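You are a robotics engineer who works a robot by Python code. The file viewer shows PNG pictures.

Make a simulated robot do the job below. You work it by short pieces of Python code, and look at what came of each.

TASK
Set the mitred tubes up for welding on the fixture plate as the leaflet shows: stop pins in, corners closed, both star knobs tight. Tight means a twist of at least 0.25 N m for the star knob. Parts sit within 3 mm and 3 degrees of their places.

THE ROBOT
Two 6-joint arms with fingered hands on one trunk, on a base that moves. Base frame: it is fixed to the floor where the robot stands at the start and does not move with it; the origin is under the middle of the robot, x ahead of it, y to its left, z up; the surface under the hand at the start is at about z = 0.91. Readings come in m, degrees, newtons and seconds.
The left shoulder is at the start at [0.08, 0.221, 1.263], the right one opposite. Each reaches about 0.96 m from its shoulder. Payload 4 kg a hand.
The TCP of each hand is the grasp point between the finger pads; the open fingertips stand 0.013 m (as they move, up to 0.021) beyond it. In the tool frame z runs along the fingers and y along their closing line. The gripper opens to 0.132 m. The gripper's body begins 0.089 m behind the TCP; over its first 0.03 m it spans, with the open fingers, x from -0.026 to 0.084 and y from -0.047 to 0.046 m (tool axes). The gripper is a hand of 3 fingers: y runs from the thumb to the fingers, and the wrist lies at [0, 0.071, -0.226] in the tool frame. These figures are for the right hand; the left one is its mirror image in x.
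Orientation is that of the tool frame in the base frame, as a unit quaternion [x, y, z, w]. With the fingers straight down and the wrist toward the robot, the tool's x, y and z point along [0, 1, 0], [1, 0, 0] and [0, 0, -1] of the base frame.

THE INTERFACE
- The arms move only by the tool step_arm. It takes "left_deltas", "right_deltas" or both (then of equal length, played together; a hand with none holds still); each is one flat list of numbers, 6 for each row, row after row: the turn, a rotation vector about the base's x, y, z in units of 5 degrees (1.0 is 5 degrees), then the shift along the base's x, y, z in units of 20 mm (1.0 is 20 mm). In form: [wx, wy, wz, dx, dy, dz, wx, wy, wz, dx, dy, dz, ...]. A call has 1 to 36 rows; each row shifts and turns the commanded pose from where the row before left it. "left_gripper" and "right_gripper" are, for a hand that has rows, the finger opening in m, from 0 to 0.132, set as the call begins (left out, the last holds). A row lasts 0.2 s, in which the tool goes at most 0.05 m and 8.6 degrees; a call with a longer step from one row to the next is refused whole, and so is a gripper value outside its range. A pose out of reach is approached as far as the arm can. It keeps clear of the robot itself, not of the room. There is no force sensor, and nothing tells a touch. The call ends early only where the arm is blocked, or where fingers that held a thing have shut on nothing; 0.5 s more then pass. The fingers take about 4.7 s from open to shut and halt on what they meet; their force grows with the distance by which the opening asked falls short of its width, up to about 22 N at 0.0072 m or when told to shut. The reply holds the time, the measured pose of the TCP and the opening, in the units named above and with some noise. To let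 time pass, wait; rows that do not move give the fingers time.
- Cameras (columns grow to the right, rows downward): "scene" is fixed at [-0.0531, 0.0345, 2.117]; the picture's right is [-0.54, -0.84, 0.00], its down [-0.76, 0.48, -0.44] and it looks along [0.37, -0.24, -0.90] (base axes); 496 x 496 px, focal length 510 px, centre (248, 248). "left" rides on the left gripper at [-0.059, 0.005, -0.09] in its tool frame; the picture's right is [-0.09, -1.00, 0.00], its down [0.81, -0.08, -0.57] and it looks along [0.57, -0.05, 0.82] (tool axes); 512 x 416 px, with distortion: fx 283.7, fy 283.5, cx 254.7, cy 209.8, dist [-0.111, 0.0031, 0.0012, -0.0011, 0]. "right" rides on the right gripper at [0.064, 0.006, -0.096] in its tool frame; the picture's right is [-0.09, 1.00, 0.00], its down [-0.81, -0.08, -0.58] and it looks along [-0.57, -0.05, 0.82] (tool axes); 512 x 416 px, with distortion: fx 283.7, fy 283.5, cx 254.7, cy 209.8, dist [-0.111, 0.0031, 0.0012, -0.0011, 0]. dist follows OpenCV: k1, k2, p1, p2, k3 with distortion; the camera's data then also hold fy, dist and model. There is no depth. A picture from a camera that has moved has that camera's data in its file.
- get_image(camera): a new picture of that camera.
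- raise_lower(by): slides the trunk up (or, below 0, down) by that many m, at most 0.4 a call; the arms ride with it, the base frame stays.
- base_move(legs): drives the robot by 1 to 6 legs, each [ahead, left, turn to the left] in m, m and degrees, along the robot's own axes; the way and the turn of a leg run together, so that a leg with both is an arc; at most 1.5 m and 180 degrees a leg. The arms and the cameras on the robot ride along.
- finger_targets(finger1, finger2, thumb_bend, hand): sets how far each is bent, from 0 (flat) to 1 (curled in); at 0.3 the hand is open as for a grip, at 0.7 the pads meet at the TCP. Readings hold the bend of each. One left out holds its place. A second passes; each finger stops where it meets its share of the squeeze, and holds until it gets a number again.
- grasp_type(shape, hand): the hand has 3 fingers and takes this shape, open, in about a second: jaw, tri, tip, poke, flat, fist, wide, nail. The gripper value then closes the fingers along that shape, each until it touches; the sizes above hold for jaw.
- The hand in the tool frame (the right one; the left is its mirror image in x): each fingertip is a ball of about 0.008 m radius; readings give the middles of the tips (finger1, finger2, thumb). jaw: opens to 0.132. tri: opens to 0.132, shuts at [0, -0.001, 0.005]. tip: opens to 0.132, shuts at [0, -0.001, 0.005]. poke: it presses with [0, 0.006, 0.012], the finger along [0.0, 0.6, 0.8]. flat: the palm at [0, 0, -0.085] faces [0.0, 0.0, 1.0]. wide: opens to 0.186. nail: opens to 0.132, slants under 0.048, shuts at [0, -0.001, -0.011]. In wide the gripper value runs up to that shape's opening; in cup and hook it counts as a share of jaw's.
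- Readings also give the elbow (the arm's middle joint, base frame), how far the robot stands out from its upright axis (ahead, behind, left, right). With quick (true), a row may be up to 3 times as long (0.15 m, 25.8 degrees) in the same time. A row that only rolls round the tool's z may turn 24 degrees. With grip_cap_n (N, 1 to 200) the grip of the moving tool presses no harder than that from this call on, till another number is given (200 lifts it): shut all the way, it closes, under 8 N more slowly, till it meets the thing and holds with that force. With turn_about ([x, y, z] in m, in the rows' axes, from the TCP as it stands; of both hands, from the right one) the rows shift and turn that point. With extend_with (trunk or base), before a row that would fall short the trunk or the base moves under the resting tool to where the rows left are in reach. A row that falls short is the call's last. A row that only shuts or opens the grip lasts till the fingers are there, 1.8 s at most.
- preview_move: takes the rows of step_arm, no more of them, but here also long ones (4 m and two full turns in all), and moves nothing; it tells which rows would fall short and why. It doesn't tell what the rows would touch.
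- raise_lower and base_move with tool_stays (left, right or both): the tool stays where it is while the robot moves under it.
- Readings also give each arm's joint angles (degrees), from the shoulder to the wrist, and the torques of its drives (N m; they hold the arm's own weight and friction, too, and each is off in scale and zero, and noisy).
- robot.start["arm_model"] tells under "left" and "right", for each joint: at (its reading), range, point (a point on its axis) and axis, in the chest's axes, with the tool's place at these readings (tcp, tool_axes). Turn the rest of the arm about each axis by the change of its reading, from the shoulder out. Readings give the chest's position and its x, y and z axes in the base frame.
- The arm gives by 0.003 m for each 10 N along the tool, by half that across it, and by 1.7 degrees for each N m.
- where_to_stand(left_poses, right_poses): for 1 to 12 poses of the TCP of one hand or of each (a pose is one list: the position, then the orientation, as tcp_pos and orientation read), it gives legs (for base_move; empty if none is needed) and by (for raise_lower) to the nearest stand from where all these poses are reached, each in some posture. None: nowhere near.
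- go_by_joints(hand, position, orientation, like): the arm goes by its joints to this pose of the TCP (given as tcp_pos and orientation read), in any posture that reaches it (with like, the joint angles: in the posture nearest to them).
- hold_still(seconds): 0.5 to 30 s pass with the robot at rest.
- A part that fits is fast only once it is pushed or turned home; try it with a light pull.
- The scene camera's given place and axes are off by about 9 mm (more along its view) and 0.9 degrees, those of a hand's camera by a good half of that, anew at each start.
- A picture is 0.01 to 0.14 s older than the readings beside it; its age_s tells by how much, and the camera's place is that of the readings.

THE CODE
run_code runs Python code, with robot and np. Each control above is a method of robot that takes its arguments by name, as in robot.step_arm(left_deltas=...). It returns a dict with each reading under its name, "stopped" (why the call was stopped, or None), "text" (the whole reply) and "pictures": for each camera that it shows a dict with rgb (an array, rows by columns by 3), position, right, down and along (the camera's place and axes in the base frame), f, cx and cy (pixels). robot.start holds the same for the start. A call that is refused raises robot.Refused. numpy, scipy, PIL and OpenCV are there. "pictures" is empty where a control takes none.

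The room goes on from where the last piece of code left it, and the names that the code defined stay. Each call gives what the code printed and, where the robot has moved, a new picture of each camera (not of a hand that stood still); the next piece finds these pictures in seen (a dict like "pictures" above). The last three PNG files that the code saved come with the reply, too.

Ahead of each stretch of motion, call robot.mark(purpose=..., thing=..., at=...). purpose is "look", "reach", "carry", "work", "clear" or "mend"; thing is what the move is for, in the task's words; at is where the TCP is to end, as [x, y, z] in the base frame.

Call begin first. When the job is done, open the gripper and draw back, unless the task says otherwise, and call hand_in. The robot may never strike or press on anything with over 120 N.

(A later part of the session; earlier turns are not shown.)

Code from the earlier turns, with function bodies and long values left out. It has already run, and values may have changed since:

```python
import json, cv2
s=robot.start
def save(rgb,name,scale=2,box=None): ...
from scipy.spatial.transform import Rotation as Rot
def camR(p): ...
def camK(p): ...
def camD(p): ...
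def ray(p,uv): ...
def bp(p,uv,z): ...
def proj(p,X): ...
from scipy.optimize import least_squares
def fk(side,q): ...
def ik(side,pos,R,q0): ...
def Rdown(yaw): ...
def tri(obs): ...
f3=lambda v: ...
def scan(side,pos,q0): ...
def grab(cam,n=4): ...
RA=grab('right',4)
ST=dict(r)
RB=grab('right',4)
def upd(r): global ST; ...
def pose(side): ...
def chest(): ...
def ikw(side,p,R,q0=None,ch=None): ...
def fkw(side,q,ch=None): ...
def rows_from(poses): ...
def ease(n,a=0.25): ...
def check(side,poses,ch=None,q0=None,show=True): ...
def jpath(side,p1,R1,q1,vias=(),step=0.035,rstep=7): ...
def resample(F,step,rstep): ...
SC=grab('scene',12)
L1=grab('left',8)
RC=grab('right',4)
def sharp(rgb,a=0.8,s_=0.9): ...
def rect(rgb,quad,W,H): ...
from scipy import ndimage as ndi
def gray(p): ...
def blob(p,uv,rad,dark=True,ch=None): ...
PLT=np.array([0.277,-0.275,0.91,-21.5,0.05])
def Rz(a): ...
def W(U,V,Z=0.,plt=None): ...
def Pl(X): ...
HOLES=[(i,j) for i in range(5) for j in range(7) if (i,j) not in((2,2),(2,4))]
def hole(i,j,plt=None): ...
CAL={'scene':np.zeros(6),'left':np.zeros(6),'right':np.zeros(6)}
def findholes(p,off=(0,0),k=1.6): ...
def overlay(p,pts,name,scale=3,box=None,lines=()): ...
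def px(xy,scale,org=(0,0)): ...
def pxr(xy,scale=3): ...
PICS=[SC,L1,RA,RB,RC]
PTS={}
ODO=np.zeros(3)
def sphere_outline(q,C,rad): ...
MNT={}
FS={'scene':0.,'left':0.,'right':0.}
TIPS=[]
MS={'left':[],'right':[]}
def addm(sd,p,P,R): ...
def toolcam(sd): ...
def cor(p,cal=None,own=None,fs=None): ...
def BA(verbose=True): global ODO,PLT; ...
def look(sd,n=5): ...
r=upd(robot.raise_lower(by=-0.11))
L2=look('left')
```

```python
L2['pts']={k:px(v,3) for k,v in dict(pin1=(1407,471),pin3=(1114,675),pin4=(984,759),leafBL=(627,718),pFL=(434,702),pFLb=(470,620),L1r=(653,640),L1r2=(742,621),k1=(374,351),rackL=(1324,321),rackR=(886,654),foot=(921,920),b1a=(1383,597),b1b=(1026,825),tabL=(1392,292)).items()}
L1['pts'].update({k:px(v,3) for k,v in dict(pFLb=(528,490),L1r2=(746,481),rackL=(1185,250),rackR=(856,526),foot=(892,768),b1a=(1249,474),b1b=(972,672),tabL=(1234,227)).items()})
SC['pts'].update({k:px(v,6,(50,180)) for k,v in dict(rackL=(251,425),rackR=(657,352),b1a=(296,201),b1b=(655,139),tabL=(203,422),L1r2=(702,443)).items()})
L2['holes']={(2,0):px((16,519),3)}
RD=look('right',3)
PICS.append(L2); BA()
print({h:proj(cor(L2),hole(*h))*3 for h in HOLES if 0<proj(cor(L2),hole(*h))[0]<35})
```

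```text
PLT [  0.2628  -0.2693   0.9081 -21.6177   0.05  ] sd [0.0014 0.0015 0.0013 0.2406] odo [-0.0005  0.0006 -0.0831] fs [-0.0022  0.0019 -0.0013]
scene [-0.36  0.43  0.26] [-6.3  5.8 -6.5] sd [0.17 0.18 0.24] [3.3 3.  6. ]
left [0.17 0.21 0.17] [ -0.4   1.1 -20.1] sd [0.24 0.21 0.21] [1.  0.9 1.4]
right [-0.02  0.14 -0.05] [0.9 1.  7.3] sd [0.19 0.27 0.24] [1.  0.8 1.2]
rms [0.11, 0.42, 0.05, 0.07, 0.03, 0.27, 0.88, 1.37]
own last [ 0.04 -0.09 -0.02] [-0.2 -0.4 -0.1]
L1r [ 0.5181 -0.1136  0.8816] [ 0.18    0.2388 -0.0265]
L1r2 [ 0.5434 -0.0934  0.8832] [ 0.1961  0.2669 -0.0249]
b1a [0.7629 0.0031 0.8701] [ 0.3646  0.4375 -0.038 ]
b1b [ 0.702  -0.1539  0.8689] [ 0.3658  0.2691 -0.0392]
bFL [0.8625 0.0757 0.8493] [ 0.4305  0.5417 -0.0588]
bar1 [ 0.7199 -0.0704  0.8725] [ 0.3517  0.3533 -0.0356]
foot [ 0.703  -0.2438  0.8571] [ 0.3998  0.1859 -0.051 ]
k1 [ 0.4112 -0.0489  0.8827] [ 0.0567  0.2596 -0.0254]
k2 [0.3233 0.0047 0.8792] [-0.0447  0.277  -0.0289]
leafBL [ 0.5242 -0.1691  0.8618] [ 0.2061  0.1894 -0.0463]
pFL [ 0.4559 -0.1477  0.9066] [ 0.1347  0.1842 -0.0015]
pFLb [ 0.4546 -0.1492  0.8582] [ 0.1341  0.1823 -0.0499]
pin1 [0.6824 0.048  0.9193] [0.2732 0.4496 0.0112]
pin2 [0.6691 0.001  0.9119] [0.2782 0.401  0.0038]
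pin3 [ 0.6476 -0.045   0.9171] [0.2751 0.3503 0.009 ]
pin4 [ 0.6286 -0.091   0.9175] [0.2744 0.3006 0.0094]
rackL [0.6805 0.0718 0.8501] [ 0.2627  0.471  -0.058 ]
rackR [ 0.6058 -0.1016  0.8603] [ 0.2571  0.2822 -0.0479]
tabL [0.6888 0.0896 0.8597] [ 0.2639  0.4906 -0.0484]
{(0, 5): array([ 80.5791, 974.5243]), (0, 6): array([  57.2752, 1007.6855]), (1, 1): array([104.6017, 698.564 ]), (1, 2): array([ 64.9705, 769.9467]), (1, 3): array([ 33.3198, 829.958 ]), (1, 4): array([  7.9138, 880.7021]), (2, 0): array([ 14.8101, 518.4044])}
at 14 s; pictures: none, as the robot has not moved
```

```python
L2['holes'].update({(0,5):px((80,974),3),(0,6):px((57,1007),3),(1,3):px((33,830),3)})
def RP(yaw): return Rdown(yaw+PLT[3])
def cpath(start,wps,step=0.035,rstep=7,blend=0.03):
    # wps: list of (p,R); corners rounded
    from scipy.spatial.transform import Slerp
    K=[start]+list(wps); P=[np.array(k[0],float) for k in K]; n=len(K)
    sl=Slerp(np.arange(n),Rot.from_matrix(np.array([k[1] for k in K])))
    L=[np.linalg.norm(P[i+1]-P[i])+1e-9 for i in range(n-1)]
    lin=lambda t:np.array([np.interp(t,np.arange(n),[p[k] for p in P]) for k in range(3)])
    F=[]; t0=0
    for i in range(1,n):
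        if i<n-1:
            b=min(blend,.5*L[i-1],.5*L[i]); ta=i-b/L[i-1]; tb=i+b/L[i]
        else: ta=tb=i
        for t in np.linspace(t0,ta,12)[:-1]: F.append((lin(t),sl(t).as_matrix()))
        if i<n-1:
            for u in np.linspace(0,1,12)[:-1]:
                w=np.array([(1-u)**2,2*u*(1-u),u*u]); F.append((w@np.array([lin(ta),P[i],lin(tb)]),sl(w@[ta,i,tb]).as_matrix()))
        t0=tb
    F.append((P[-1],K[-1][1]))
    return resample(F,step,rstep)
CMD={}
def show(side,tgt=None):
    p,R=pose(side); y=R[:,1]
    msg='%s t=%.1f plate-pos %s yaw %.1f tilt %s gap %.4f q %s'%(side,ST['t'],Pl(p),(np.degrees(np.arctan2(y[1],y[0]))-PLT[3])%360,np.degrees((R[:,2]@Rz(PLT[3]))[:2]).round(1),ST[side+'_finger_gap'],np.round(ST[side+'_joint angles']))
    if tgt is not None: msg+=' err(mm) %s'%(((p-tgt)@Rz(PLT[3]))*1e3).round(1)
    print(msg,'tau',ST[side+'_joint torques'])
def run(side,P,grip=None,pad=0,**kw):
    rows=rows_from(P)+[0.]*6*pad
    for i in range(0,len(rows),216):
        a={side+'_deltas':rows[i:i+216]}
        if grip is not None and i==0: a[side+'_gripper']=grip
        r=upd(robot.step_arm(**a,**kw))
        if r.get('stopped'): break
    CMD[side]=P[-1]; show(side,P[-1][0]); return r
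def go(side,wps,grip=None,step=0.035,rstep=7,blend=0.03,pad=0,frm='meas',dry=False,**kw):
    P=cpath(pose(side) if frm=='meas' else CMD[side],wps,step,rstep,blend)
    ok=check(side,P)
    if dry: return P
    if not ok: raise Exception('path not ok')
    return run(side,P,grip,pad,**kw)
def mark(purpose,thing,at): robot.mark(purpose=purpose,thing=thing,at=[round(float(x),4) for x in at])
YP=212
for nm,X in dict(p4=W(.275,.30,0),p1=W(.275,.45,0),h01=W(.1,.1,.02),h05=W(.1,-.1,.02),h20=W(0,.15,.02),h26=W(0,-.15,.02),h26u=W(0,-.15,.13),h20u=W(0,.15,.1)).items():
    print(nm,*ikw('left',X,RP(YP)))
mark('reach','stop pin',W(.275,.30,0))
r=go('left',[(W(.275,.30,.05),RP(YP))],grip=0.05,step=0.018)
L3=look('left'); save(L3['rgb'],'a.png',3); print(ST['left_fingertips'])
```

```text
p4 [   3.4919   35.1032    0.       55.711   -21.7717  -56.4689 -144.7289] 4.996003610813204e-16
p1 [  17.5606   41.7298    0.       43.9627  -12.8014  -47.3607 -159.8697] 4.710277376051325e-16
h01 [ -21.719    10.785     0.       96.1574  -31.6488  -82.0494 -128.6145] 6.866350197783356e-16
h05 [ -41.3281   27.8731    0.       71.1082  -38.132   -86.5679 -108.3276] 8.851374477315529e-16
h20 [ -20.1894   -5.8643    0.      115.4708  -30.8383  -83.574  -131.2587] 7.855367300016406e-16
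h26 [ -52.808    22.5755    0.       79.4095  -40.0716  -96.0216 -101.4609] 5.064917260848195e-16
h26u [ -52.8041   26.7662    0.       91.7494  -42.4563 -108.4854 -112.599 ] 5.33167196845001e-16
h20u [ -20.184    -1.4255    0.      125.0761  -30.7872  -95.6493 -138.4432] 3.815760786470701e-16
left n 10 err 0.0000 margins [ 99.  82.  44. 144.  31.  20.] qend [   3.   35.    0.   64.  -20.  -64. -148.] elbow zmin 1.10
left t=16.6 plate-pos [0.274  0.2981 0.0524] yaw 212.1 tilt [ 0.1 -0. ] gap 0.0503 q [   3.   34.    0.   67.  -20.  -65. -148.] err(mm) [-1.  -1.9  2.4] tau [-0.68, 25.98, -1.25, 7.16, -0.37, 0.22, 0.09]
[[-0.0118, 0.0327, 0.0057], [0.0112, 0.0331, 0.0051], [-0.0001, -0.0339, 0.0041]]
at 17 s; pictures: scene, left, a.png
```

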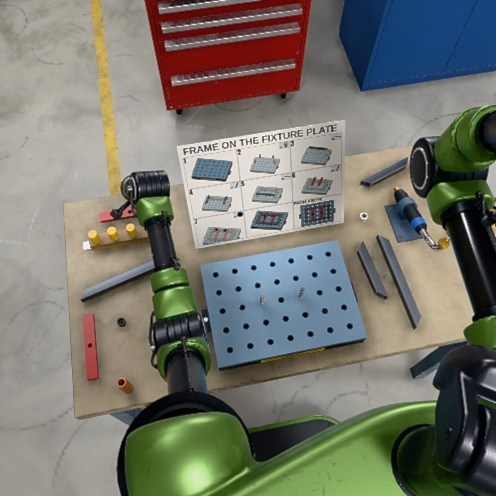

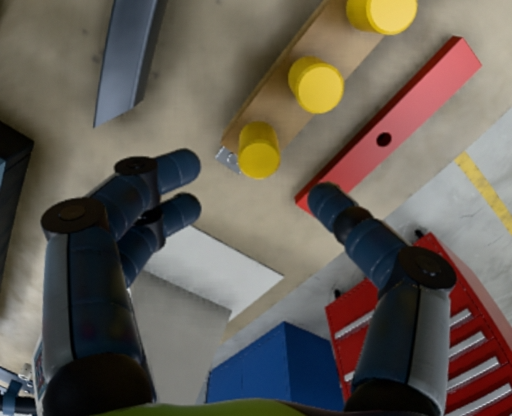

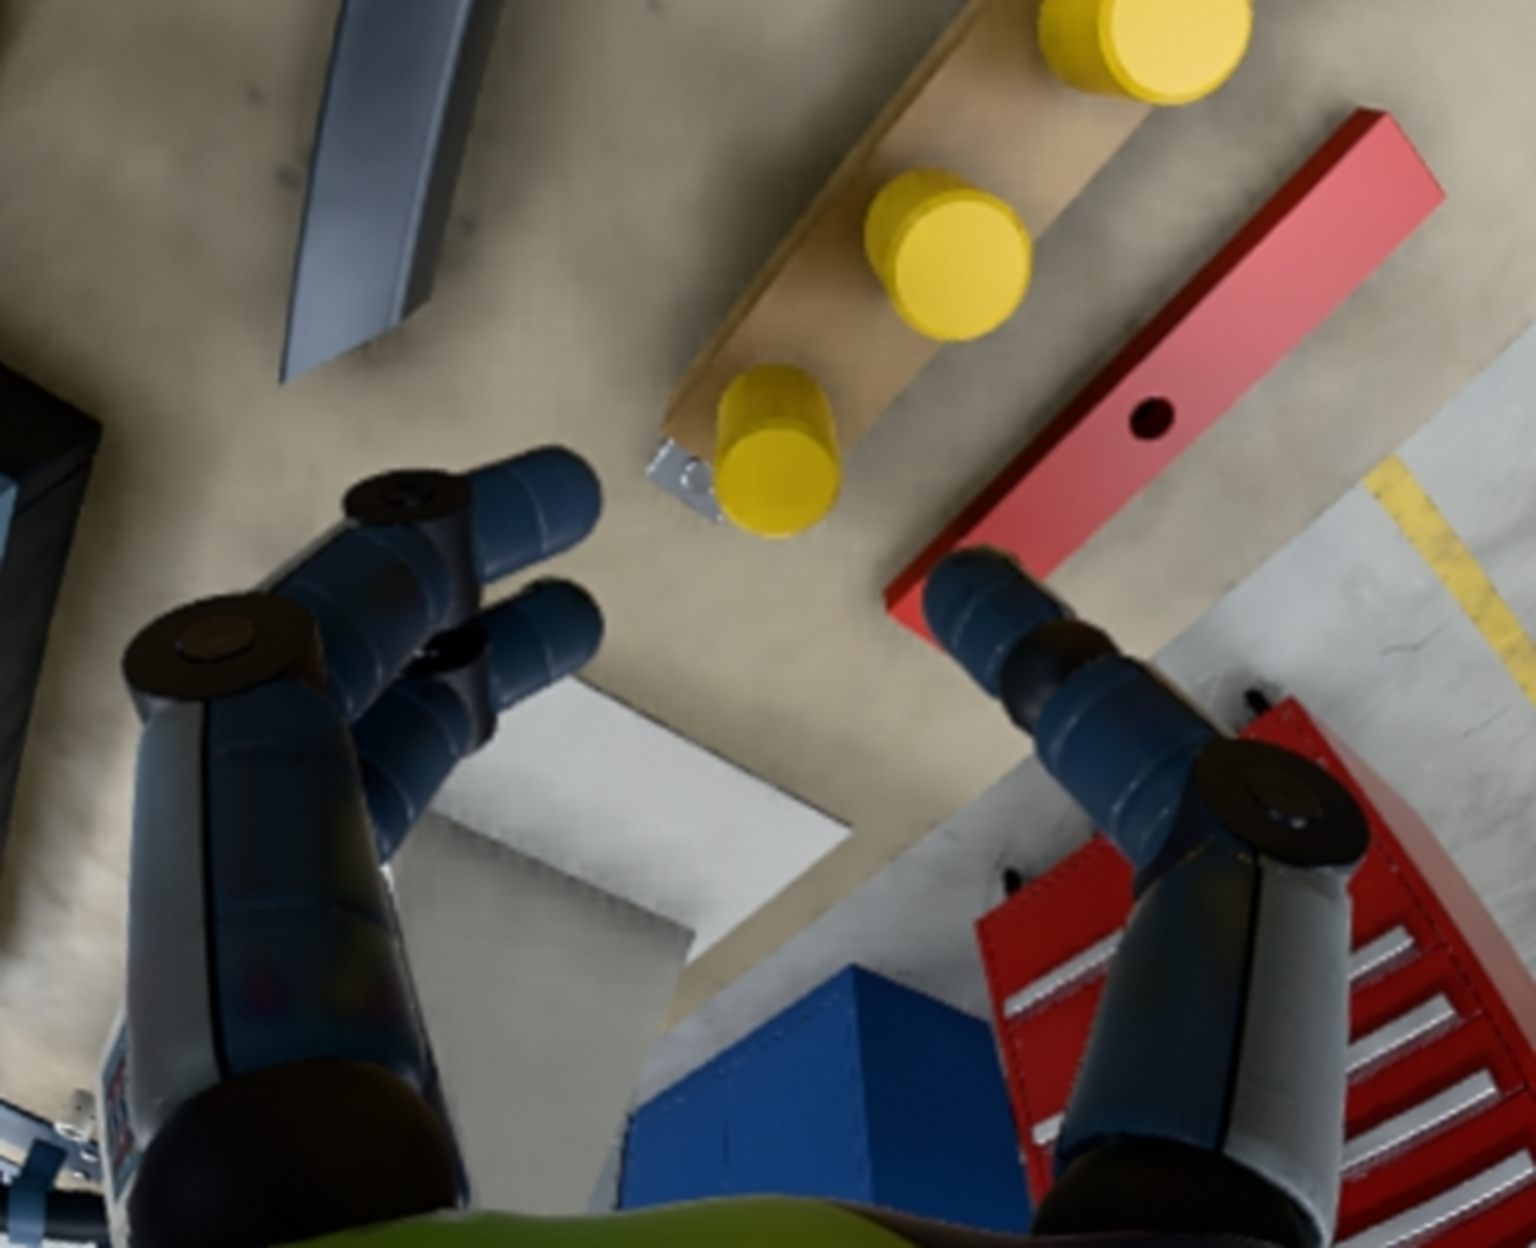

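```python
L3['pts']={k:px(v,3) for k,v in dict(pin3=(962,264),pin4=(776,483),pFLb=(102,426),L1r=(280,385),L1r2=(399,322),foot=(852,829),b1a=(1445,195),bar1=(1151,418)).items()}
L3['pts']['pin2']=px((1178,26),3)
TIPS.append(('left',L3['tips'],px([(550,497),(557,625),(972,595)],3),1.5))
PICS.append(L3); BA()
def tcpcam(p):
    T=toolcam(p['cam']); R=camR(p)@camR(T).T
    return p['position']-R@T['position'],R
print(np.array([m[0] for m in MS['left']]))
def samp(ch,uv): return ndi.map_coordinates(ch,[uv[...,1],uv[...,0]],order=1,mode='nearest')
def yellow(p):
    c=np.asarray(p['rgb'],float); return (c[...,0]+c[...,1])/2-c[...,2]
def circ(C,ax,rad,n=72):
    ax=ax/np.linalg.norm(ax); a=np.cross(ax,[1,0.01,0]); a/=np.linalg.norm(a); b=np.cross(ax,a); t=np.linspace(0,2*np.pi,n+1)
    return C+rad*(np.cos(t)[:,None]*a+np.sin(t)[:,None]*b)
def hullpts(uv,ds=1.5):
    from scipy.spatial import ConvexHull
    h=uv[ConvexHull(uv).vertices]; h=np.r_[h,h[:1]]; d=np.r_[0,np.cumsum(np.linalg.norm(np.diff(h,axis=0),axis=1))]
    t=np.arange(0.01,d[-1],ds); P=np.c_[np.interp(t,d,h[:,0]),np.interp(t,d,h[:,1])]
    T=np.diff(h,axis=0)[np.searchsorted(d,t)-1]; T/=np.linalg.norm(T,axis=1,keepdims=True)
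    return P,np.c_[T[:,1],-T[:,0]],h
def edges(ch,P,N,w=4,sign=-1,thr=6):
    t=np.arange(-w,w+.01,.25); S=P[:,None]+t[None,:,None]*N[:,None]
    if ch.ndim==3:
        g=np.sqrt(sum(ndi.gaussian_filter1d(samp(ch[...,k],S),2,axis=1,order=1,mode='nearest')**2 for k in range(3))/3)*4
    else: g=sign*ndi.gaussian_filter1d(samp(ch,S),2,axis=1,order=1,mode='nearest')*4
    i=g.argmax(1); ok=(i>1)&(i<len(t)-2)&(g.max(1)>thr)&(P[:,0]>2)&(P[:,1]>2)&(P[:,0]<ch.shape[1]-3)&(P[:,1]<ch.shape[0]-3)
    wt=np.clip(g-0.6*g.max(1,keepdims=True),0,None)*(np.abs(t[None]-t[i][:,None])<1.6)+1e-12
    return P+((wt*t).sum(1)/wt.sum(1))[:,None]*N,ok
def pinmodel(top,ax,rad,h,c=0.001):
    ax=np.array(ax,float); ax/=np.linalg.norm(ax)
    return np.r_[circ(top,ax,rad-c),circ(top-ax*c,ax,rad),circ(top-ax*h,ax,rad)]
def fitsil(items,x0,iters=3,prior=None,w=4,thr=6):
    # items: (camera, channel, fn(x)->3D points of a convex body [, mask fn])
    x=np.array(x0,float)
    for it in range(iters):
        obs=[]
        for item in items:
            q,ch,fn=item[:3]
            P,N,_=hullpts(proj(q,fn(x))); E,ok=edges(ch,P,N,w if it<iters-1 else 2.5,thr=thr)
            if len(item)>3: ok&=item[3](E,N,x)
            obs.append((E[ok],N[ok]))
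        def res(x):
            o=[(proj(i[0],i[2](x))@N.T).max(0)-(E*N).sum(1) for i,(E,N) in zip(items,obs)]
            if prior: o.append(prior(x))
            return np.concatenate(o)
        r=least_squares(res,x,loss='cauchy',f_scale=1.5 if it==0 else 0.4,x_scale='jac'); x=r.x
    sd=np.sqrt(np.diag(np.linalg.pinv(r.jac.T@r.jac)))*0.4
    return x,np.median(np.abs(r.fun)),len(r.fun),sd
it=[]
for p,ks in((L1,(0,1,2,3)),(L2,(0,1,3)),(L3,(0,1,2))):
    for k in ks: it.append((cor(p),yellow(p),lambda x,k=k:pinmodel(W(x[3+2*k],x[4+2*k],x[0]),[0,0,1],x[1],x[2])))
xp,*o=fitsil(it,[.009,.011,.032,.275,.30,.275,.35,.275,.40,.275,.45]); print(xp,o)
overlay(L3,[],'a.png',5,(200,0,460,230),lines=[hullpts(proj(cor(L3),i[2](xp)))[2] for i in it[-3:]])
```

```text
PLT [  0.2632  -0.2695   0.9089 -21.7528   0.05  ] sd [0.0011 0.0012 0.0011 0.2014] odo [-0.0014  0.0005  0.0359] fs [-0.0041  0.0029 -0.0024]
scene [-0.34  0.41  0.39] [-5.5  5.2 -4.8] sd [0.16 0.17 0.22] [3.1 2.9 6.1]
left [-0.04  0.32  0.24] [ -0.8   1.2 -21.1] sd [0.15 0.17 0.18] [0.6 0.5 1.1]
right [-0.04  0.14 -0.03] [0.9 1.  7.3] sd [0.18 0.27 0.24] [1.  0.8 1.2]
rms [0.12, 0.46, 0.04, 0.07, 0.03, 0.34, 0.34, 1.14, 1.42, 1.09]
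own last [ 0.02 -0.02 -0.07] [-0.3 -0.4  0.2]
L1r [ 0.5187 -0.1142  0.8837] [ 0.1797  0.2389 -0.0252]
L1r2 [ 0.5448 -0.0941  0.883 ] [ 0.1965  0.2672 -0.0259]
b1a [0.766  0.0019 0.87  ] [ 0.3663  0.4384 -0.0389]
b1b [ 0.7028 -0.1547  0.8709] [ 0.3657  0.2695 -0.038 ]
bFL [0.8638 0.0746 0.8513] [ 0.4302  0.5422 -0.0577]
bar1 [ 0.72   -0.071   0.8747] [ 0.3507  0.3536 -0.0342]
foot [ 0.7031 -0.2436  0.8603] [ 0.3989  0.1871 -0.0486]
k1 [ 0.4121 -0.0493  0.884 ] [ 0.0566  0.2597 -0.0249]
k2 [0.3244 0.0044 0.8801] [-0.0447  0.277  -0.0288]
leafBL [ 0.525  -0.1698  0.8633] [ 0.2061  0.1896 -0.0456]
pFL [ 0.4566 -0.1482  0.9079] [ 0.1346  0.1843 -0.001 ]
pFLb [ 0.4556 -0.1491  0.8606] [ 0.134   0.1832 -0.0483]
pin1 [0.6841 0.0473 0.9197] [0.2735 0.4502 0.0108]
pin2 [0.6694 0.0004 0.9146] [0.2772 0.4012 0.0057]
pin3 [ 0.6489 -0.0457  0.918 ] [0.2752 0.3508 0.0091]
pin4 [ 0.6298 -0.0929  0.9188] [0.275  0.2999 0.0099]
rackL [0.6824 0.0711 0.8503] [ 0.2631  0.4717 -0.0586]
rackR [ 0.6067 -0.1024  0.8618] [ 0.257   0.2825 -0.0471]
tabL [0.6906 0.0889 0.86  ] [ 0.2641  0.4913 -0.0489]
[[-0.0596  0.0062 -0.0921]
 [-0.0597  0.0061 -0.0897]
 [-0.0582  0.006  -0.0916]
 [-0.0585  0.0051 -0.0909]]
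[0.0113 0.0123 0.034  0.2747 0.3002 0.275  0.3502 0.2752 0.4003 0.2749 0.4504] [np.float64(0.23453108956829283), 771, array([0.0002, 0.    , 0.0002, 0.0001, 0.0001, 0.0001, 0.    , 0.0001, 0.0001, 0.0002, 0.0001])]
at 17 s; pictures: a.png
```

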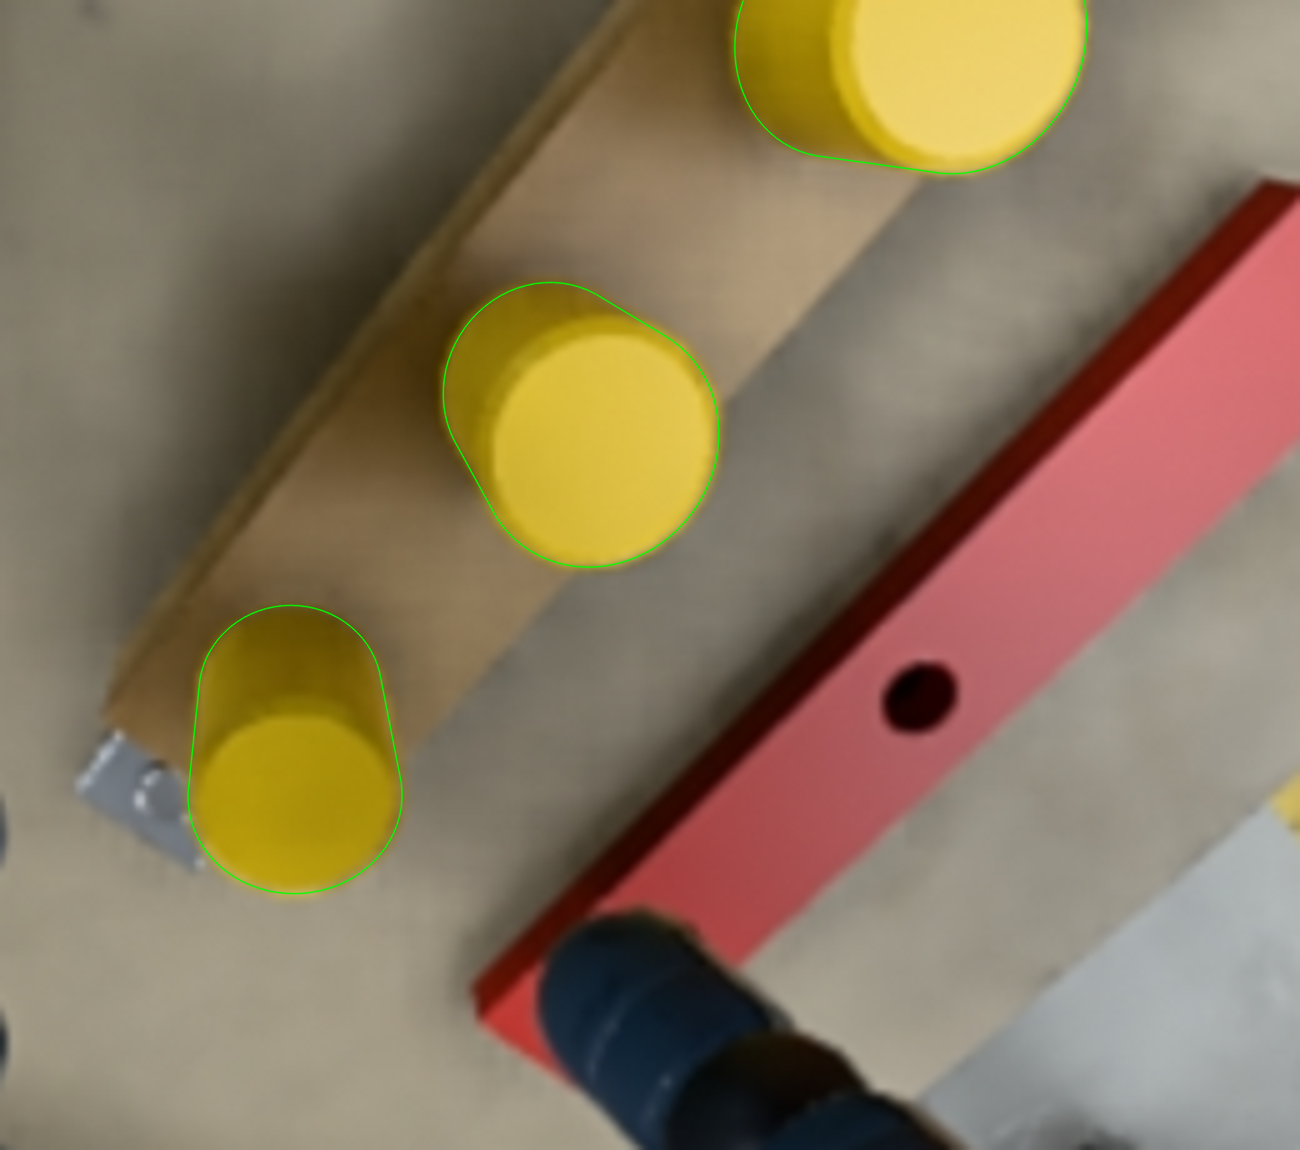

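```python
def est(p):
    T=cor(toolcam(p['cam'])); q=cor(p); R=camR(q)@camR(T).T
    return q['position']-R@T['position'],R
def go(side,wps,grip=None,step=0.035,rstep=7,blend=0.03,pad=0,frm='cmd',dry=False,**kw):
    st=pose(side) if isinstance(frm,str) and frm=='meas' else CMD[side] if isinstance(frm,str) else frm
    P=cpath(st,wps,step,rstep,blend)
    ok=check(side,P)
    if dry: return P
    if not ok: raise Exception('path not ok')
    return run(side,P,grip,pad,**kw)
def grip(side,g,n=1,**kw):
    r=upd(robot.step_arm(**{side+'_deltas':[0.]*6*n,side+'_gripper':g},**kw)); show(side,CMD[side][0]); print(ST[side+'_fingertips']); return r
def pp(P):
    p,R=P; y=R[:,1]; return 'pos %s yaw %.2f tilt %s'%(Pl(p),(np.degrees(np.arctan2(y[1],y[0]))-PLT[3])%360,np.degrees((R[:,2]@Rz(PLT[3]))[:2]).round(2))
print(pp(est(L3)),pp(pose('left')),pp(CMD['left']),sep='\n')
Rg=RP(YP); Xg=W(.275,.3002,-.005)-0.0015*Rg[:,1]
r=go('left',[(Xg,Rg)],step=0.015,frm=est(L3))
L4=look('left')
def fitpin_world(p,x0):
    return fitsil([(cor(p),yellow(p),lambda x:pinmodel(W(*x),[0,0,1],0.0121,0.0345))],x0)
print(pp(est(L4)),fitpin_world(L4,[.275,.3,.011]))
```

```text
pos [0.2725 0.2983 0.0521] yaw 212.21 tilt [ 0.05 -0.02]
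pos [0.2728 0.2988 0.0516] yaw 212.22 tilt [ 0.11 -0.04]
pos [0.2738 0.3007 0.0492] yaw 212.14 tilt [-0. -0.]
left n 5 err 0.0000 margins [103.  88.  52. 142.  50.  24.] qend [   4.   36.    0.   54.  -22.  -55. -144.] elbow zmin 1.16
left t=18.1 plate-pos [ 0.2757  0.3036 -0.0069] yaw 211.9 tilt [-0.  -0.1] gap 0.0500 q [   4.   35.    0.   55.  -22.  -55. -145.] err(mm) [-0.6  2.6 -1.9] tau [-0.2, 26.95, -1.53, 7.77, -0.38, 0.2, 0.03]
pos [ 0.2767  0.3022 -0.0062] yaw 211.90 tilt [-0.07 -0.06] (array([0.2747, 0.3004, 0.0118]), np.float64(0.22430523426068305), 148, array([0.0001, 0.0001, 0.0002]))
at 18 s; pictures: scene, left
```

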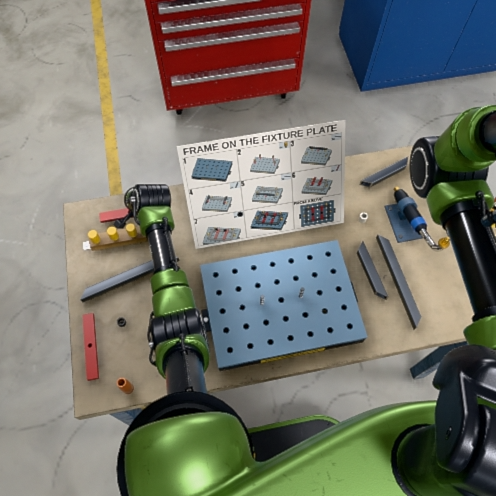

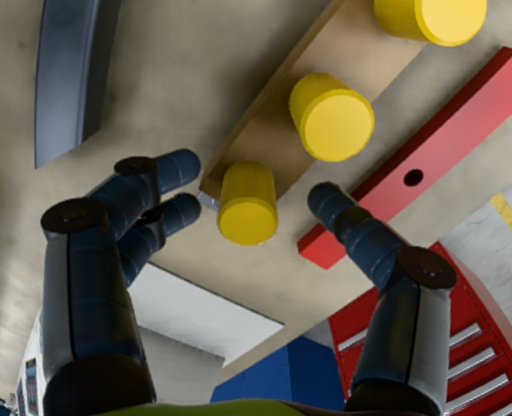

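```python
r=grip('left',0.0); print(r['text'])
L5=look('left'); print(pp(est(L5)),fitpin_world(L5,[.275,.3,.011]))
mark('carry','stop pin',W(.1,.1,.02))
r=go('left',[(Xg+[0,0,.075],Rg)],step=0.015)
L6=look('left'); print(pp(est(L6)),ST['left_fingertips'])
save(np.concatenate([L5['rgb'][110:280,170:340],L6['rgb'][110:280,170:340]],1),'a.png',4.5)
```

```text
left t=20.2 plate-pos [ 0.2758  0.3037 -0.0071] yaw 211.9 tilt [ 0.1 -0.1] gap 0.0167 q [   4.   35.    0.   55.  -22.  -55. -145.] err(mm) [-0.4  2.7 -2.1] tau [0.07, 25.88, -0.69, 7.99, -0.32, 0.12, -0.04]
[[-0.0121, 0.0167, 0.0048], [0.0118, 0.0179, 0.0043], [0.0, -0.0139, 0.0031]]
t: 20.2
left_tcp_pos: [0.632, -0.0897, 0.9018]
left_orientation: [0.767, -0.642, 0.001, 0.001]
left_finger_gap: 0.0167
left_shape: jaw
left_bend: [0.65, 0.64, 0.66]
left_fingertips: [[-0.0121, 0.0167, 0.0048], [0.0118, 0.0179, 0.0043], [0.0, -0.0139, 0.0031]]
left_joint angles: [3.8, 35.2, 0.0, 54.7, -21.6, -55.4, -144.9]
left_joint torques: [0.07, 25.88, -0.69, 7.99, -0.32, 0.12, -0.04]
left_elbow: [0.2378, 0.004, 1.1687]
right_tcp_pos: [-0.0227, -0.4072, 1.5081]
right_orientation: [0.829, 0.56, 0.0, -0.001]
right_finger_gap: 0.1319
right_shape: jaw
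right_bend: [0.3, 0.3, 0.3]
right_fingertips: [[0.012, 0.0745, 0.0053], [-0.0121, 0.073, 0.0049], [0.0004, -0.0753, 0.0042]]
right_joint angles: [5.3, 79.9, 0.0, 132.1, 3.6, 108.1, -2.9]
right_joint torques: [1.37, 15.1, 0.48, -3.51, 0.04, -0.83, -0.04]
right_elbow: [0.1678, -0.5002, 1.4251]
left joints allow a turn about the tool's z of: [20.0, -50.0]
trunk travel left (down, up): [-0.705, 0.135]
robot x, y, heading: [-0.1535, -0.0942, -21.9]
stands out: [0.788, 0.29, 0.374, 0.309]
chest position: [-0.1518, -0.0947, 1.4524]
chest axes: [[0.9279, -0.3728, -0.0035], [0.3728, 0.9279, -0.0001], [0.0033, -0.0013, 1.0]]
pos [ 0.277   0.3022 -0.0064] yaw 211.90 tilt [-0.02 -0.09] (array([0.2723, 0.3006, 0.014 ]), np.float64(0.440622006731175), 126, array([0.0001, 0.0002, 0.0002]))
left n 6 err 0.0000 margins [103.  88.  52. 142.  48.  23.] qend [   4.   36.    0.   67.  -20.  -67. -149.] elbow zmin 1.17
left t=22.0 plate-pos [0.2776 0.3017 0.0684] yaw 211.9 tilt [ 0.1 -0.1] gap 0.0165 q [   4.   35.    0.   68.  -19.  -67. -150.] err(mm) [ 1.3  0.7 -1.6] tau [-0.07, 28.76, -0.56, 8.56, -0.31, 0.16, -0.08]
pos [0.2762 0.3007 0.068 ] yaw 212.00 tilt [-0.02 -0.03] [[-0.0115, 0.0154, 0.0049], [0.0118, 0.0179, 0.0043], [0.0, -0.0139, 0.0031]]
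at 22 s; pictures: scene, left, a.png
```

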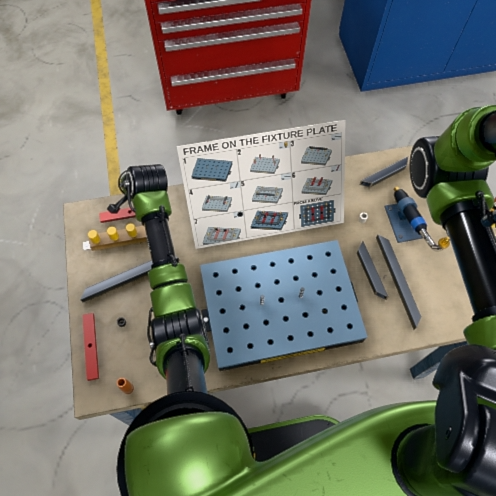

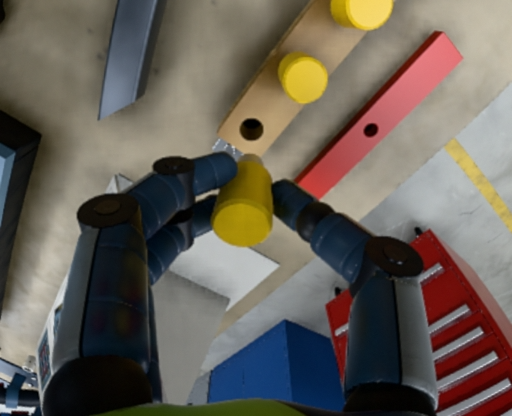

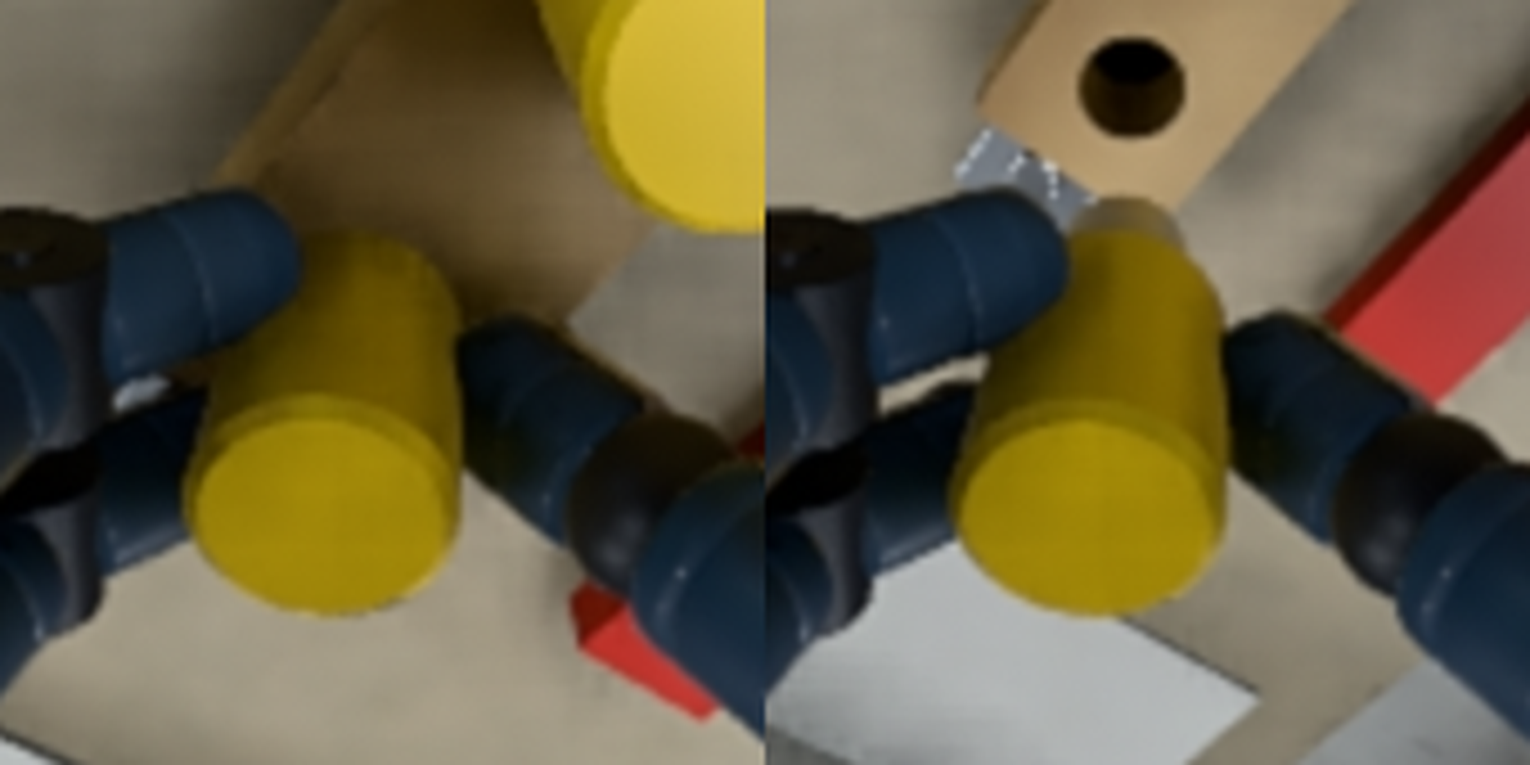

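```python
def tcam(sd): return cor(toolcam(sd))
def axv(x): a=np.array([x[3],x[4],-1.]); return a/np.linalg.norm(a)
PR,PH=0.0121,0.0345
def pinhand(p,z0=None,name=None,SL=0.022,SR=0.0058):
    q=tcam(p['cam']); fn=lambda x:pinmodel(x[:3],axv(x),PR,PH)
    tip=proj(q,p['tips'][0])
    mask=lambda E,N,x:np.linalg.norm(E-tip,axis=1)>21
    pr=(lambda x:np.array([(x[2]-z0)/0.0003]*6)) if z0 is not None else None
    x,*o=fitsil([(q,yellow(p),fn,mask)],[0,.004,-.018 if z0 is None else z0,0,0],iters=4,prior=pr,w=5,thr=4)
    a=axv(x); T=x[:3]-a*(PH+SL)
    print('top',(x[:3]*1e3).round(1),'lean deg',np.degrees(x[3:]).round(1),'tip',(T*1e3).round(1),o)
    if name: overlay(p,[],name,8,(185,120,315,260),lines=[hullpts(proj(q,fn(x)))[2],proj(q,circ(T,a,SR)),proj(q,circ(x[:3],a,PR-.001))])
    return x
pinhand(L4);pinhand(L5);pinhand(L6);xh=pinhand(L6,-0.018,'a.png')
print(Pl(bp(cor(L6),blob(L6,(251,129),16)[0],PLT[2]-0.024)),np.sqrt(blob(L6,(251,129),16)[1]/np.pi))
```

```text
top [ -0.3   2.7 -18.3] lean deg [-1.3  0.3] tip [ 1.   2.4 38.2] [np.float64(0.24142001577513383), 158, array([0.0003, 0.    , 0.0003, 0.0075, 0.0029])]
top [ -1.5   5.4 -20.1] lean deg [-2.7  3.8] tip [ 1.2  1.7 36.2] [np.float64(0.16254224058764066), 128, array([0.0003, 0.    , 0.0003, 0.0068, 0.003 ])]
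top [ -0.4   5.2 -19.3] lean deg [-1.2  3. ] tip [ 0.8  2.3 37.1] [np.float64(0.1826978525666476), 134, array([0.0003, 0.    , 0.0003, 0.0069, 0.0026])]
top [  1.1   5.4 -18. ] lean deg [0.4 4.2] tip [ 0.7  1.2 38.3] [np.float64(0.18263361657383825), 139, array([0.0001, 0.    , 0.0001, 0.0047, 0.0026])]
[ 0.2743  0.3005 -0.024 ] 11.459610101297816
at 22 s; pictures: a.png
```

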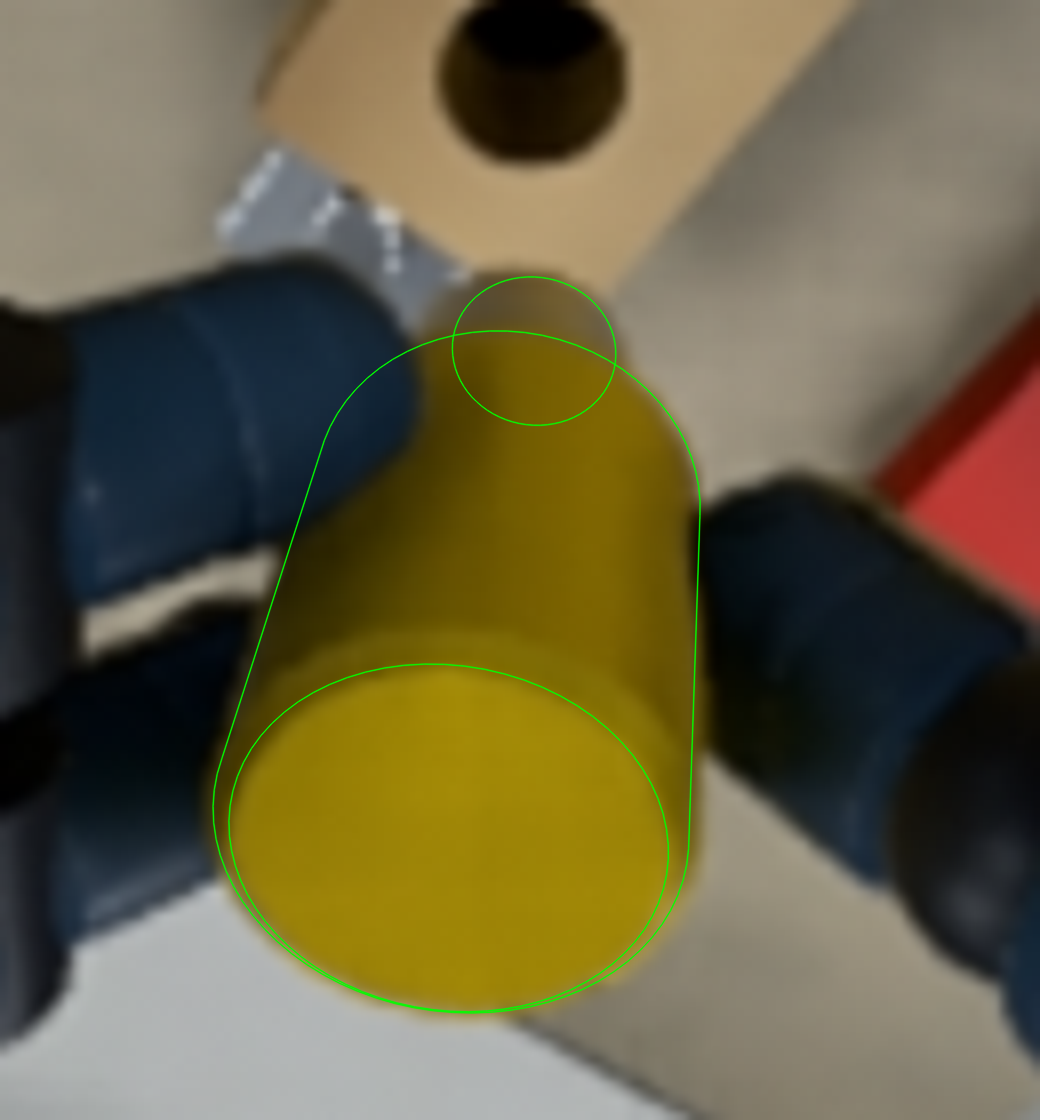

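```python
def upright(R,a):
    w=R@a; v=np.cross(w,[0,0,1.]); n=np.linalg.norm(v)
    return Rot.from_rotvec(v/(n+1e-12)*np.arctan2(n,w[2])).as_matrix()@R
xh=np.array([0.0003,0.0053,-0.0187,np.radians(-0.3),np.radians(3.3)])
a=axv(xh); Tt=xh[:3]-a*(PH+0.022); Rp=upright(RP(YP),a)
Xp=hole(2,6)-Rp@Tt
mark('carry','stop pin',Xp-[0,0,.022])
r=go('left',[(W(.12,.2,.088),Rg),(W(.09,-.1,.088),Rp),(Xp+[0,0,.04],Rp),(Xp+[0,0,.012],Rp)],step=0.04,blend=0.08,frm=est(L6))
L7=look('left'); L7['holes']=findholes(L7,k=1.7); print(L7['holes'].keys())
overlay(L7,[proj(cor(L7),hole(*h)) for h in HOLES],'a.png',3,lines=[proj(cor(L7),circ(hole(*h),np.array([0,0,1.]),.0075)) for h in HOLES])
```

```text
left n 17 err 0.0000 margins [ 56.  80.  43. 127.  13.  23.] qend [ -51.   24.    0.   83.  -37. -100. -106.] elbow zmin 1.10
left t=26.7 plate-pos [ 0.0036 -0.145   0.0513] yaw 211.8 tilt [-3.  -1.5] gap 0.0170 q [ -51.   23.    0.   84.  -37. -100. -106.] err(mm) [0.3 2.5 1.8] tau [-0.08, 21.56, -1.41, 8.24, -0.56, -0.13, -0.06]
dict_keys([])
at 27 s; pictures: scene, left, a.png
```

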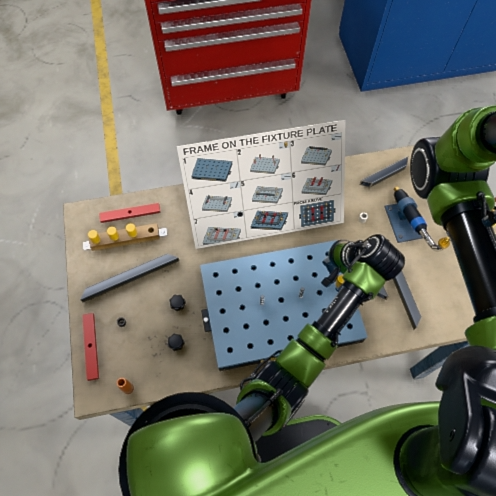

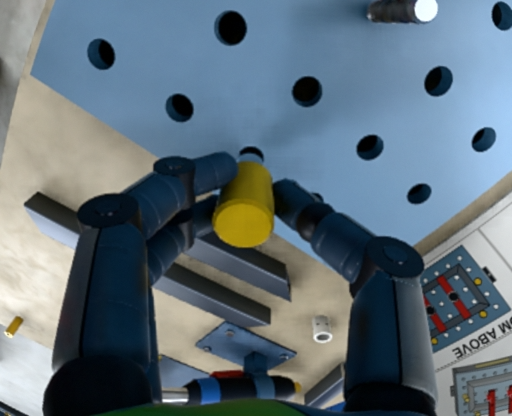

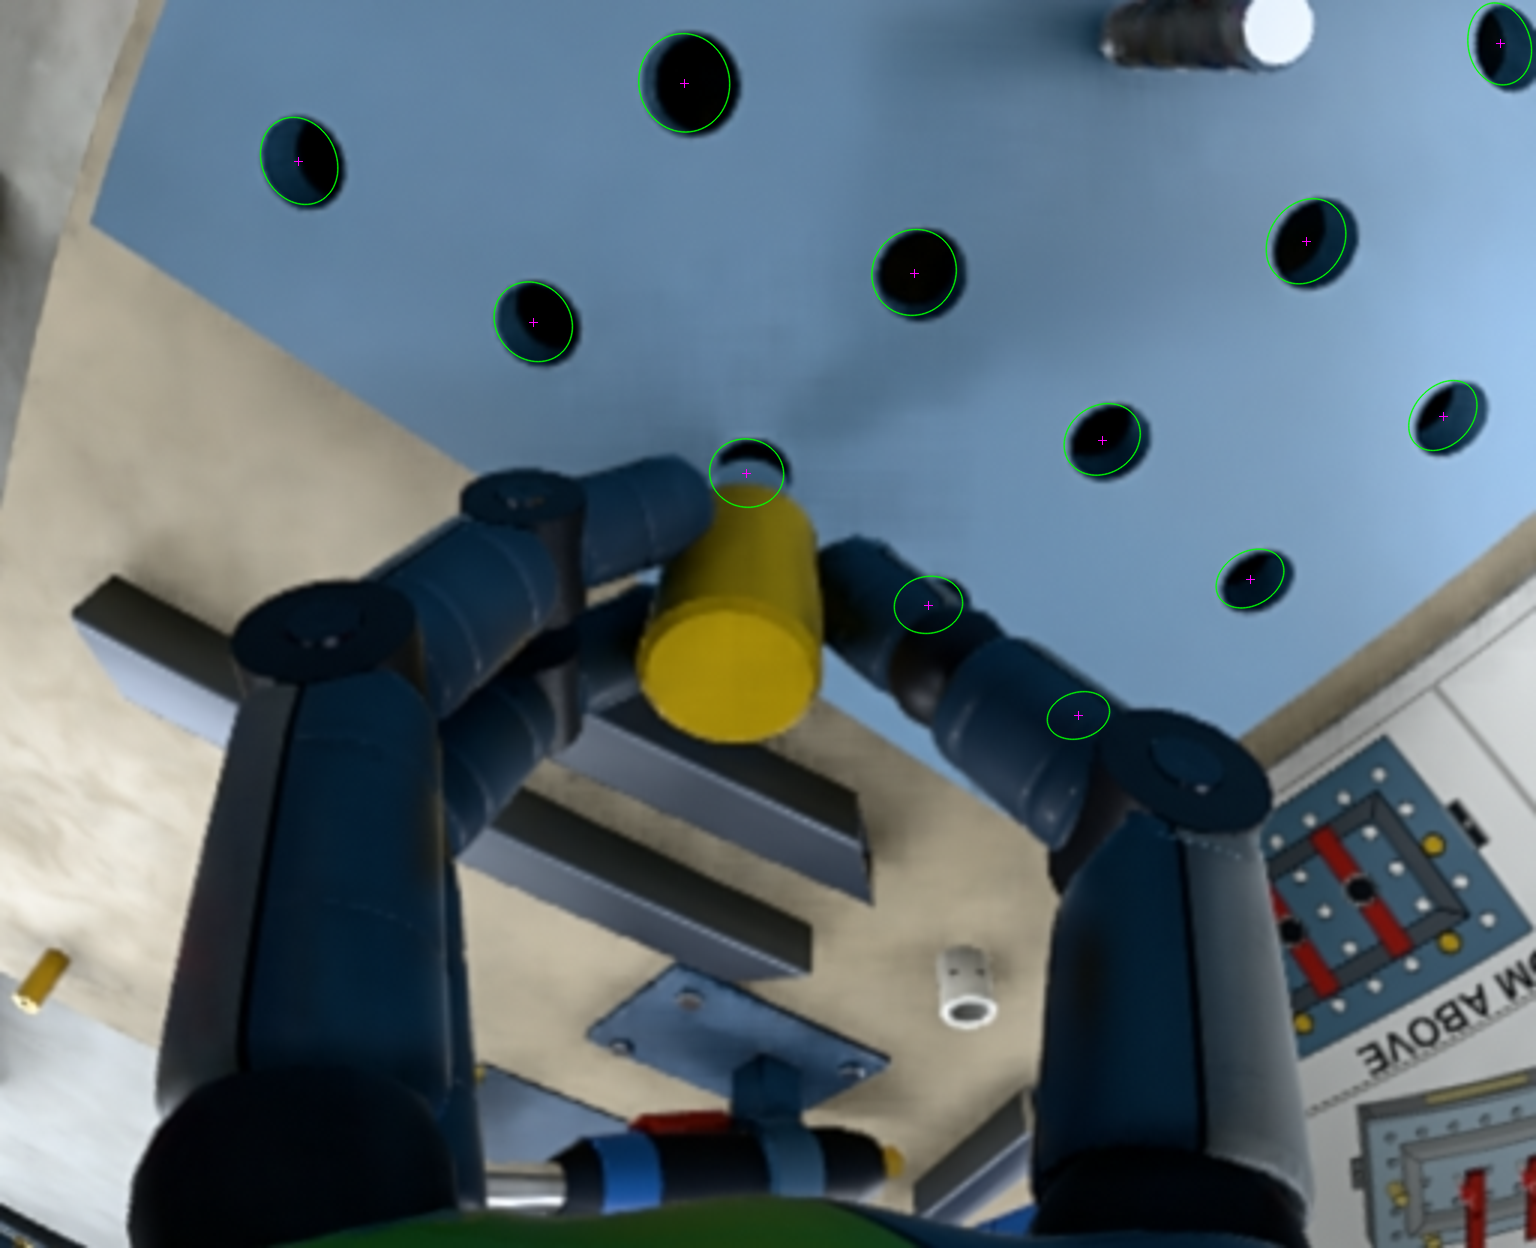

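```python
HR=0.008
def findholes2(p,skip=(),verbose=False):
    q=cor(p); c=np.asarray(p['rgb'],float); g=c[...,2]; out={}; rs=[]
    for h in HOLES:
        if h in skip: continue
        X=hole(*h); uv=proj(q,circ(X,np.array([0,0,1.]),HR))
        if uv.min()<3 or uv[:,0].max()>g.shape[1]-4 or uv[:,1].max()>g.shape[0]-4: continue
        P,N,_=hullpts(uv,1.0); x=np.zeros(3); good=True
        for w in (5,3):
            Pc=P+x[:2]; bg=np.median(samp(g,Pc+4*N))
            E,ok=edges(np.maximum(g,0.35*bg),Pc,N,w,sign=1,thr=0.1*bg)
            if ok.mean()<0.8: good=False;break
            r=least_squares(lambda x:((P+x[:2]+x[2]*N-E)*N).sum(1)[ok],x,loss='cauchy',f_scale=0.4); x=r.x
        if good and np.percentile(np.abs(r.fun),85)<0.5 and abs(x[2])<1.2 and bg>70 and samp(g,P+x[:2]+3*N).min()>0.6*bg:
            out[h]=proj(q,X)+x[:2]; rs.append(x)
    if verbose: print(np.array(rs).round(2))
    return out
L7['holes']=findholes2(L7,verbose=True); PICS.append(L7); BA(False)
xh2=pinhand(L7); xh2=pinhand(L7,-0.0187,'a.png',SR=0.007)
P7=est(L7); print(pp(P7),pp(CMD['left']),sep='\n'); print('hole in tool',(hole(2,6)-P7[0])@P7[1],'tip',Pl(P7[0]+P7[1]@Tt))
```

```text
[[2.79 1.16 0.06]
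 [2.45 1.1  0.09]
 [3.08 0.92 0.19]
 [2.55 1.06 0.14]
 [2.55 0.83 0.23]
 [2.47 0.58 0.25]
 [1.92 0.83 0.19]
 [1.59 0.7  0.22]]
PLT [  0.2639  -0.2698   0.9094 -21.6714   0.05  ] sd [0.0006 0.0008 0.001  0.0966] odo [-0.0012  0.001  -0.0336] fs [-0.0032  0.0027 -0.0029]
scene [-0.36  0.43  0.31] [-6.4  4.2 -5.8] sd [0.16 0.16 0.15] [2.6 2.8 5.9]
left [-0.05  0.32  0.16] [ -0.9   1.2 -21. ] sd [0.13 0.11 0.11] [0.5 0.5 1.1]
right [-0.06  0.2  -0.  ] [0.7 1.  7.3] sd [0.17 0.25 0.24] [1.  0.7 1.2]
rms [0.12, 0.46, 0.04, 0.07, 0.04, 0.35, 0.34, 0.05, 1.21, 1.46, 1.21]
own last [-0.01 -0.06 -0.01] [-0.3 -0.1  0.4]
top [ -0.7   4.7 -20.1] lean deg [-1.5  2.9] tip [ 0.8  1.8 36.3] [np.float64(0.20443674969298797), 136, array([0.0004, 0.0001, 0.0004, 0.0095, 0.0027])]
top [  1.    4.7 -18.7] lean deg [0.5 3.2] tip [ 0.5  1.5 37.7] [np.float64(0.22283822963612465), 141, array([0.0001, 0.0001, 0.    , 0.0046, 0.0039])]
pos [ 0.0024 -0.1452  0.0497] yaw 211.87 tilt [-3.1 -1.5]
pos [ 0.0025 -0.1474  0.0491] yaw 211.93 tilt [-2.95 -1.49]
hole in tool [0.0031 0.0016 0.0499] tip [-0.001  -0.1478  0.0122]
at 27 s; pictures: a.png
```

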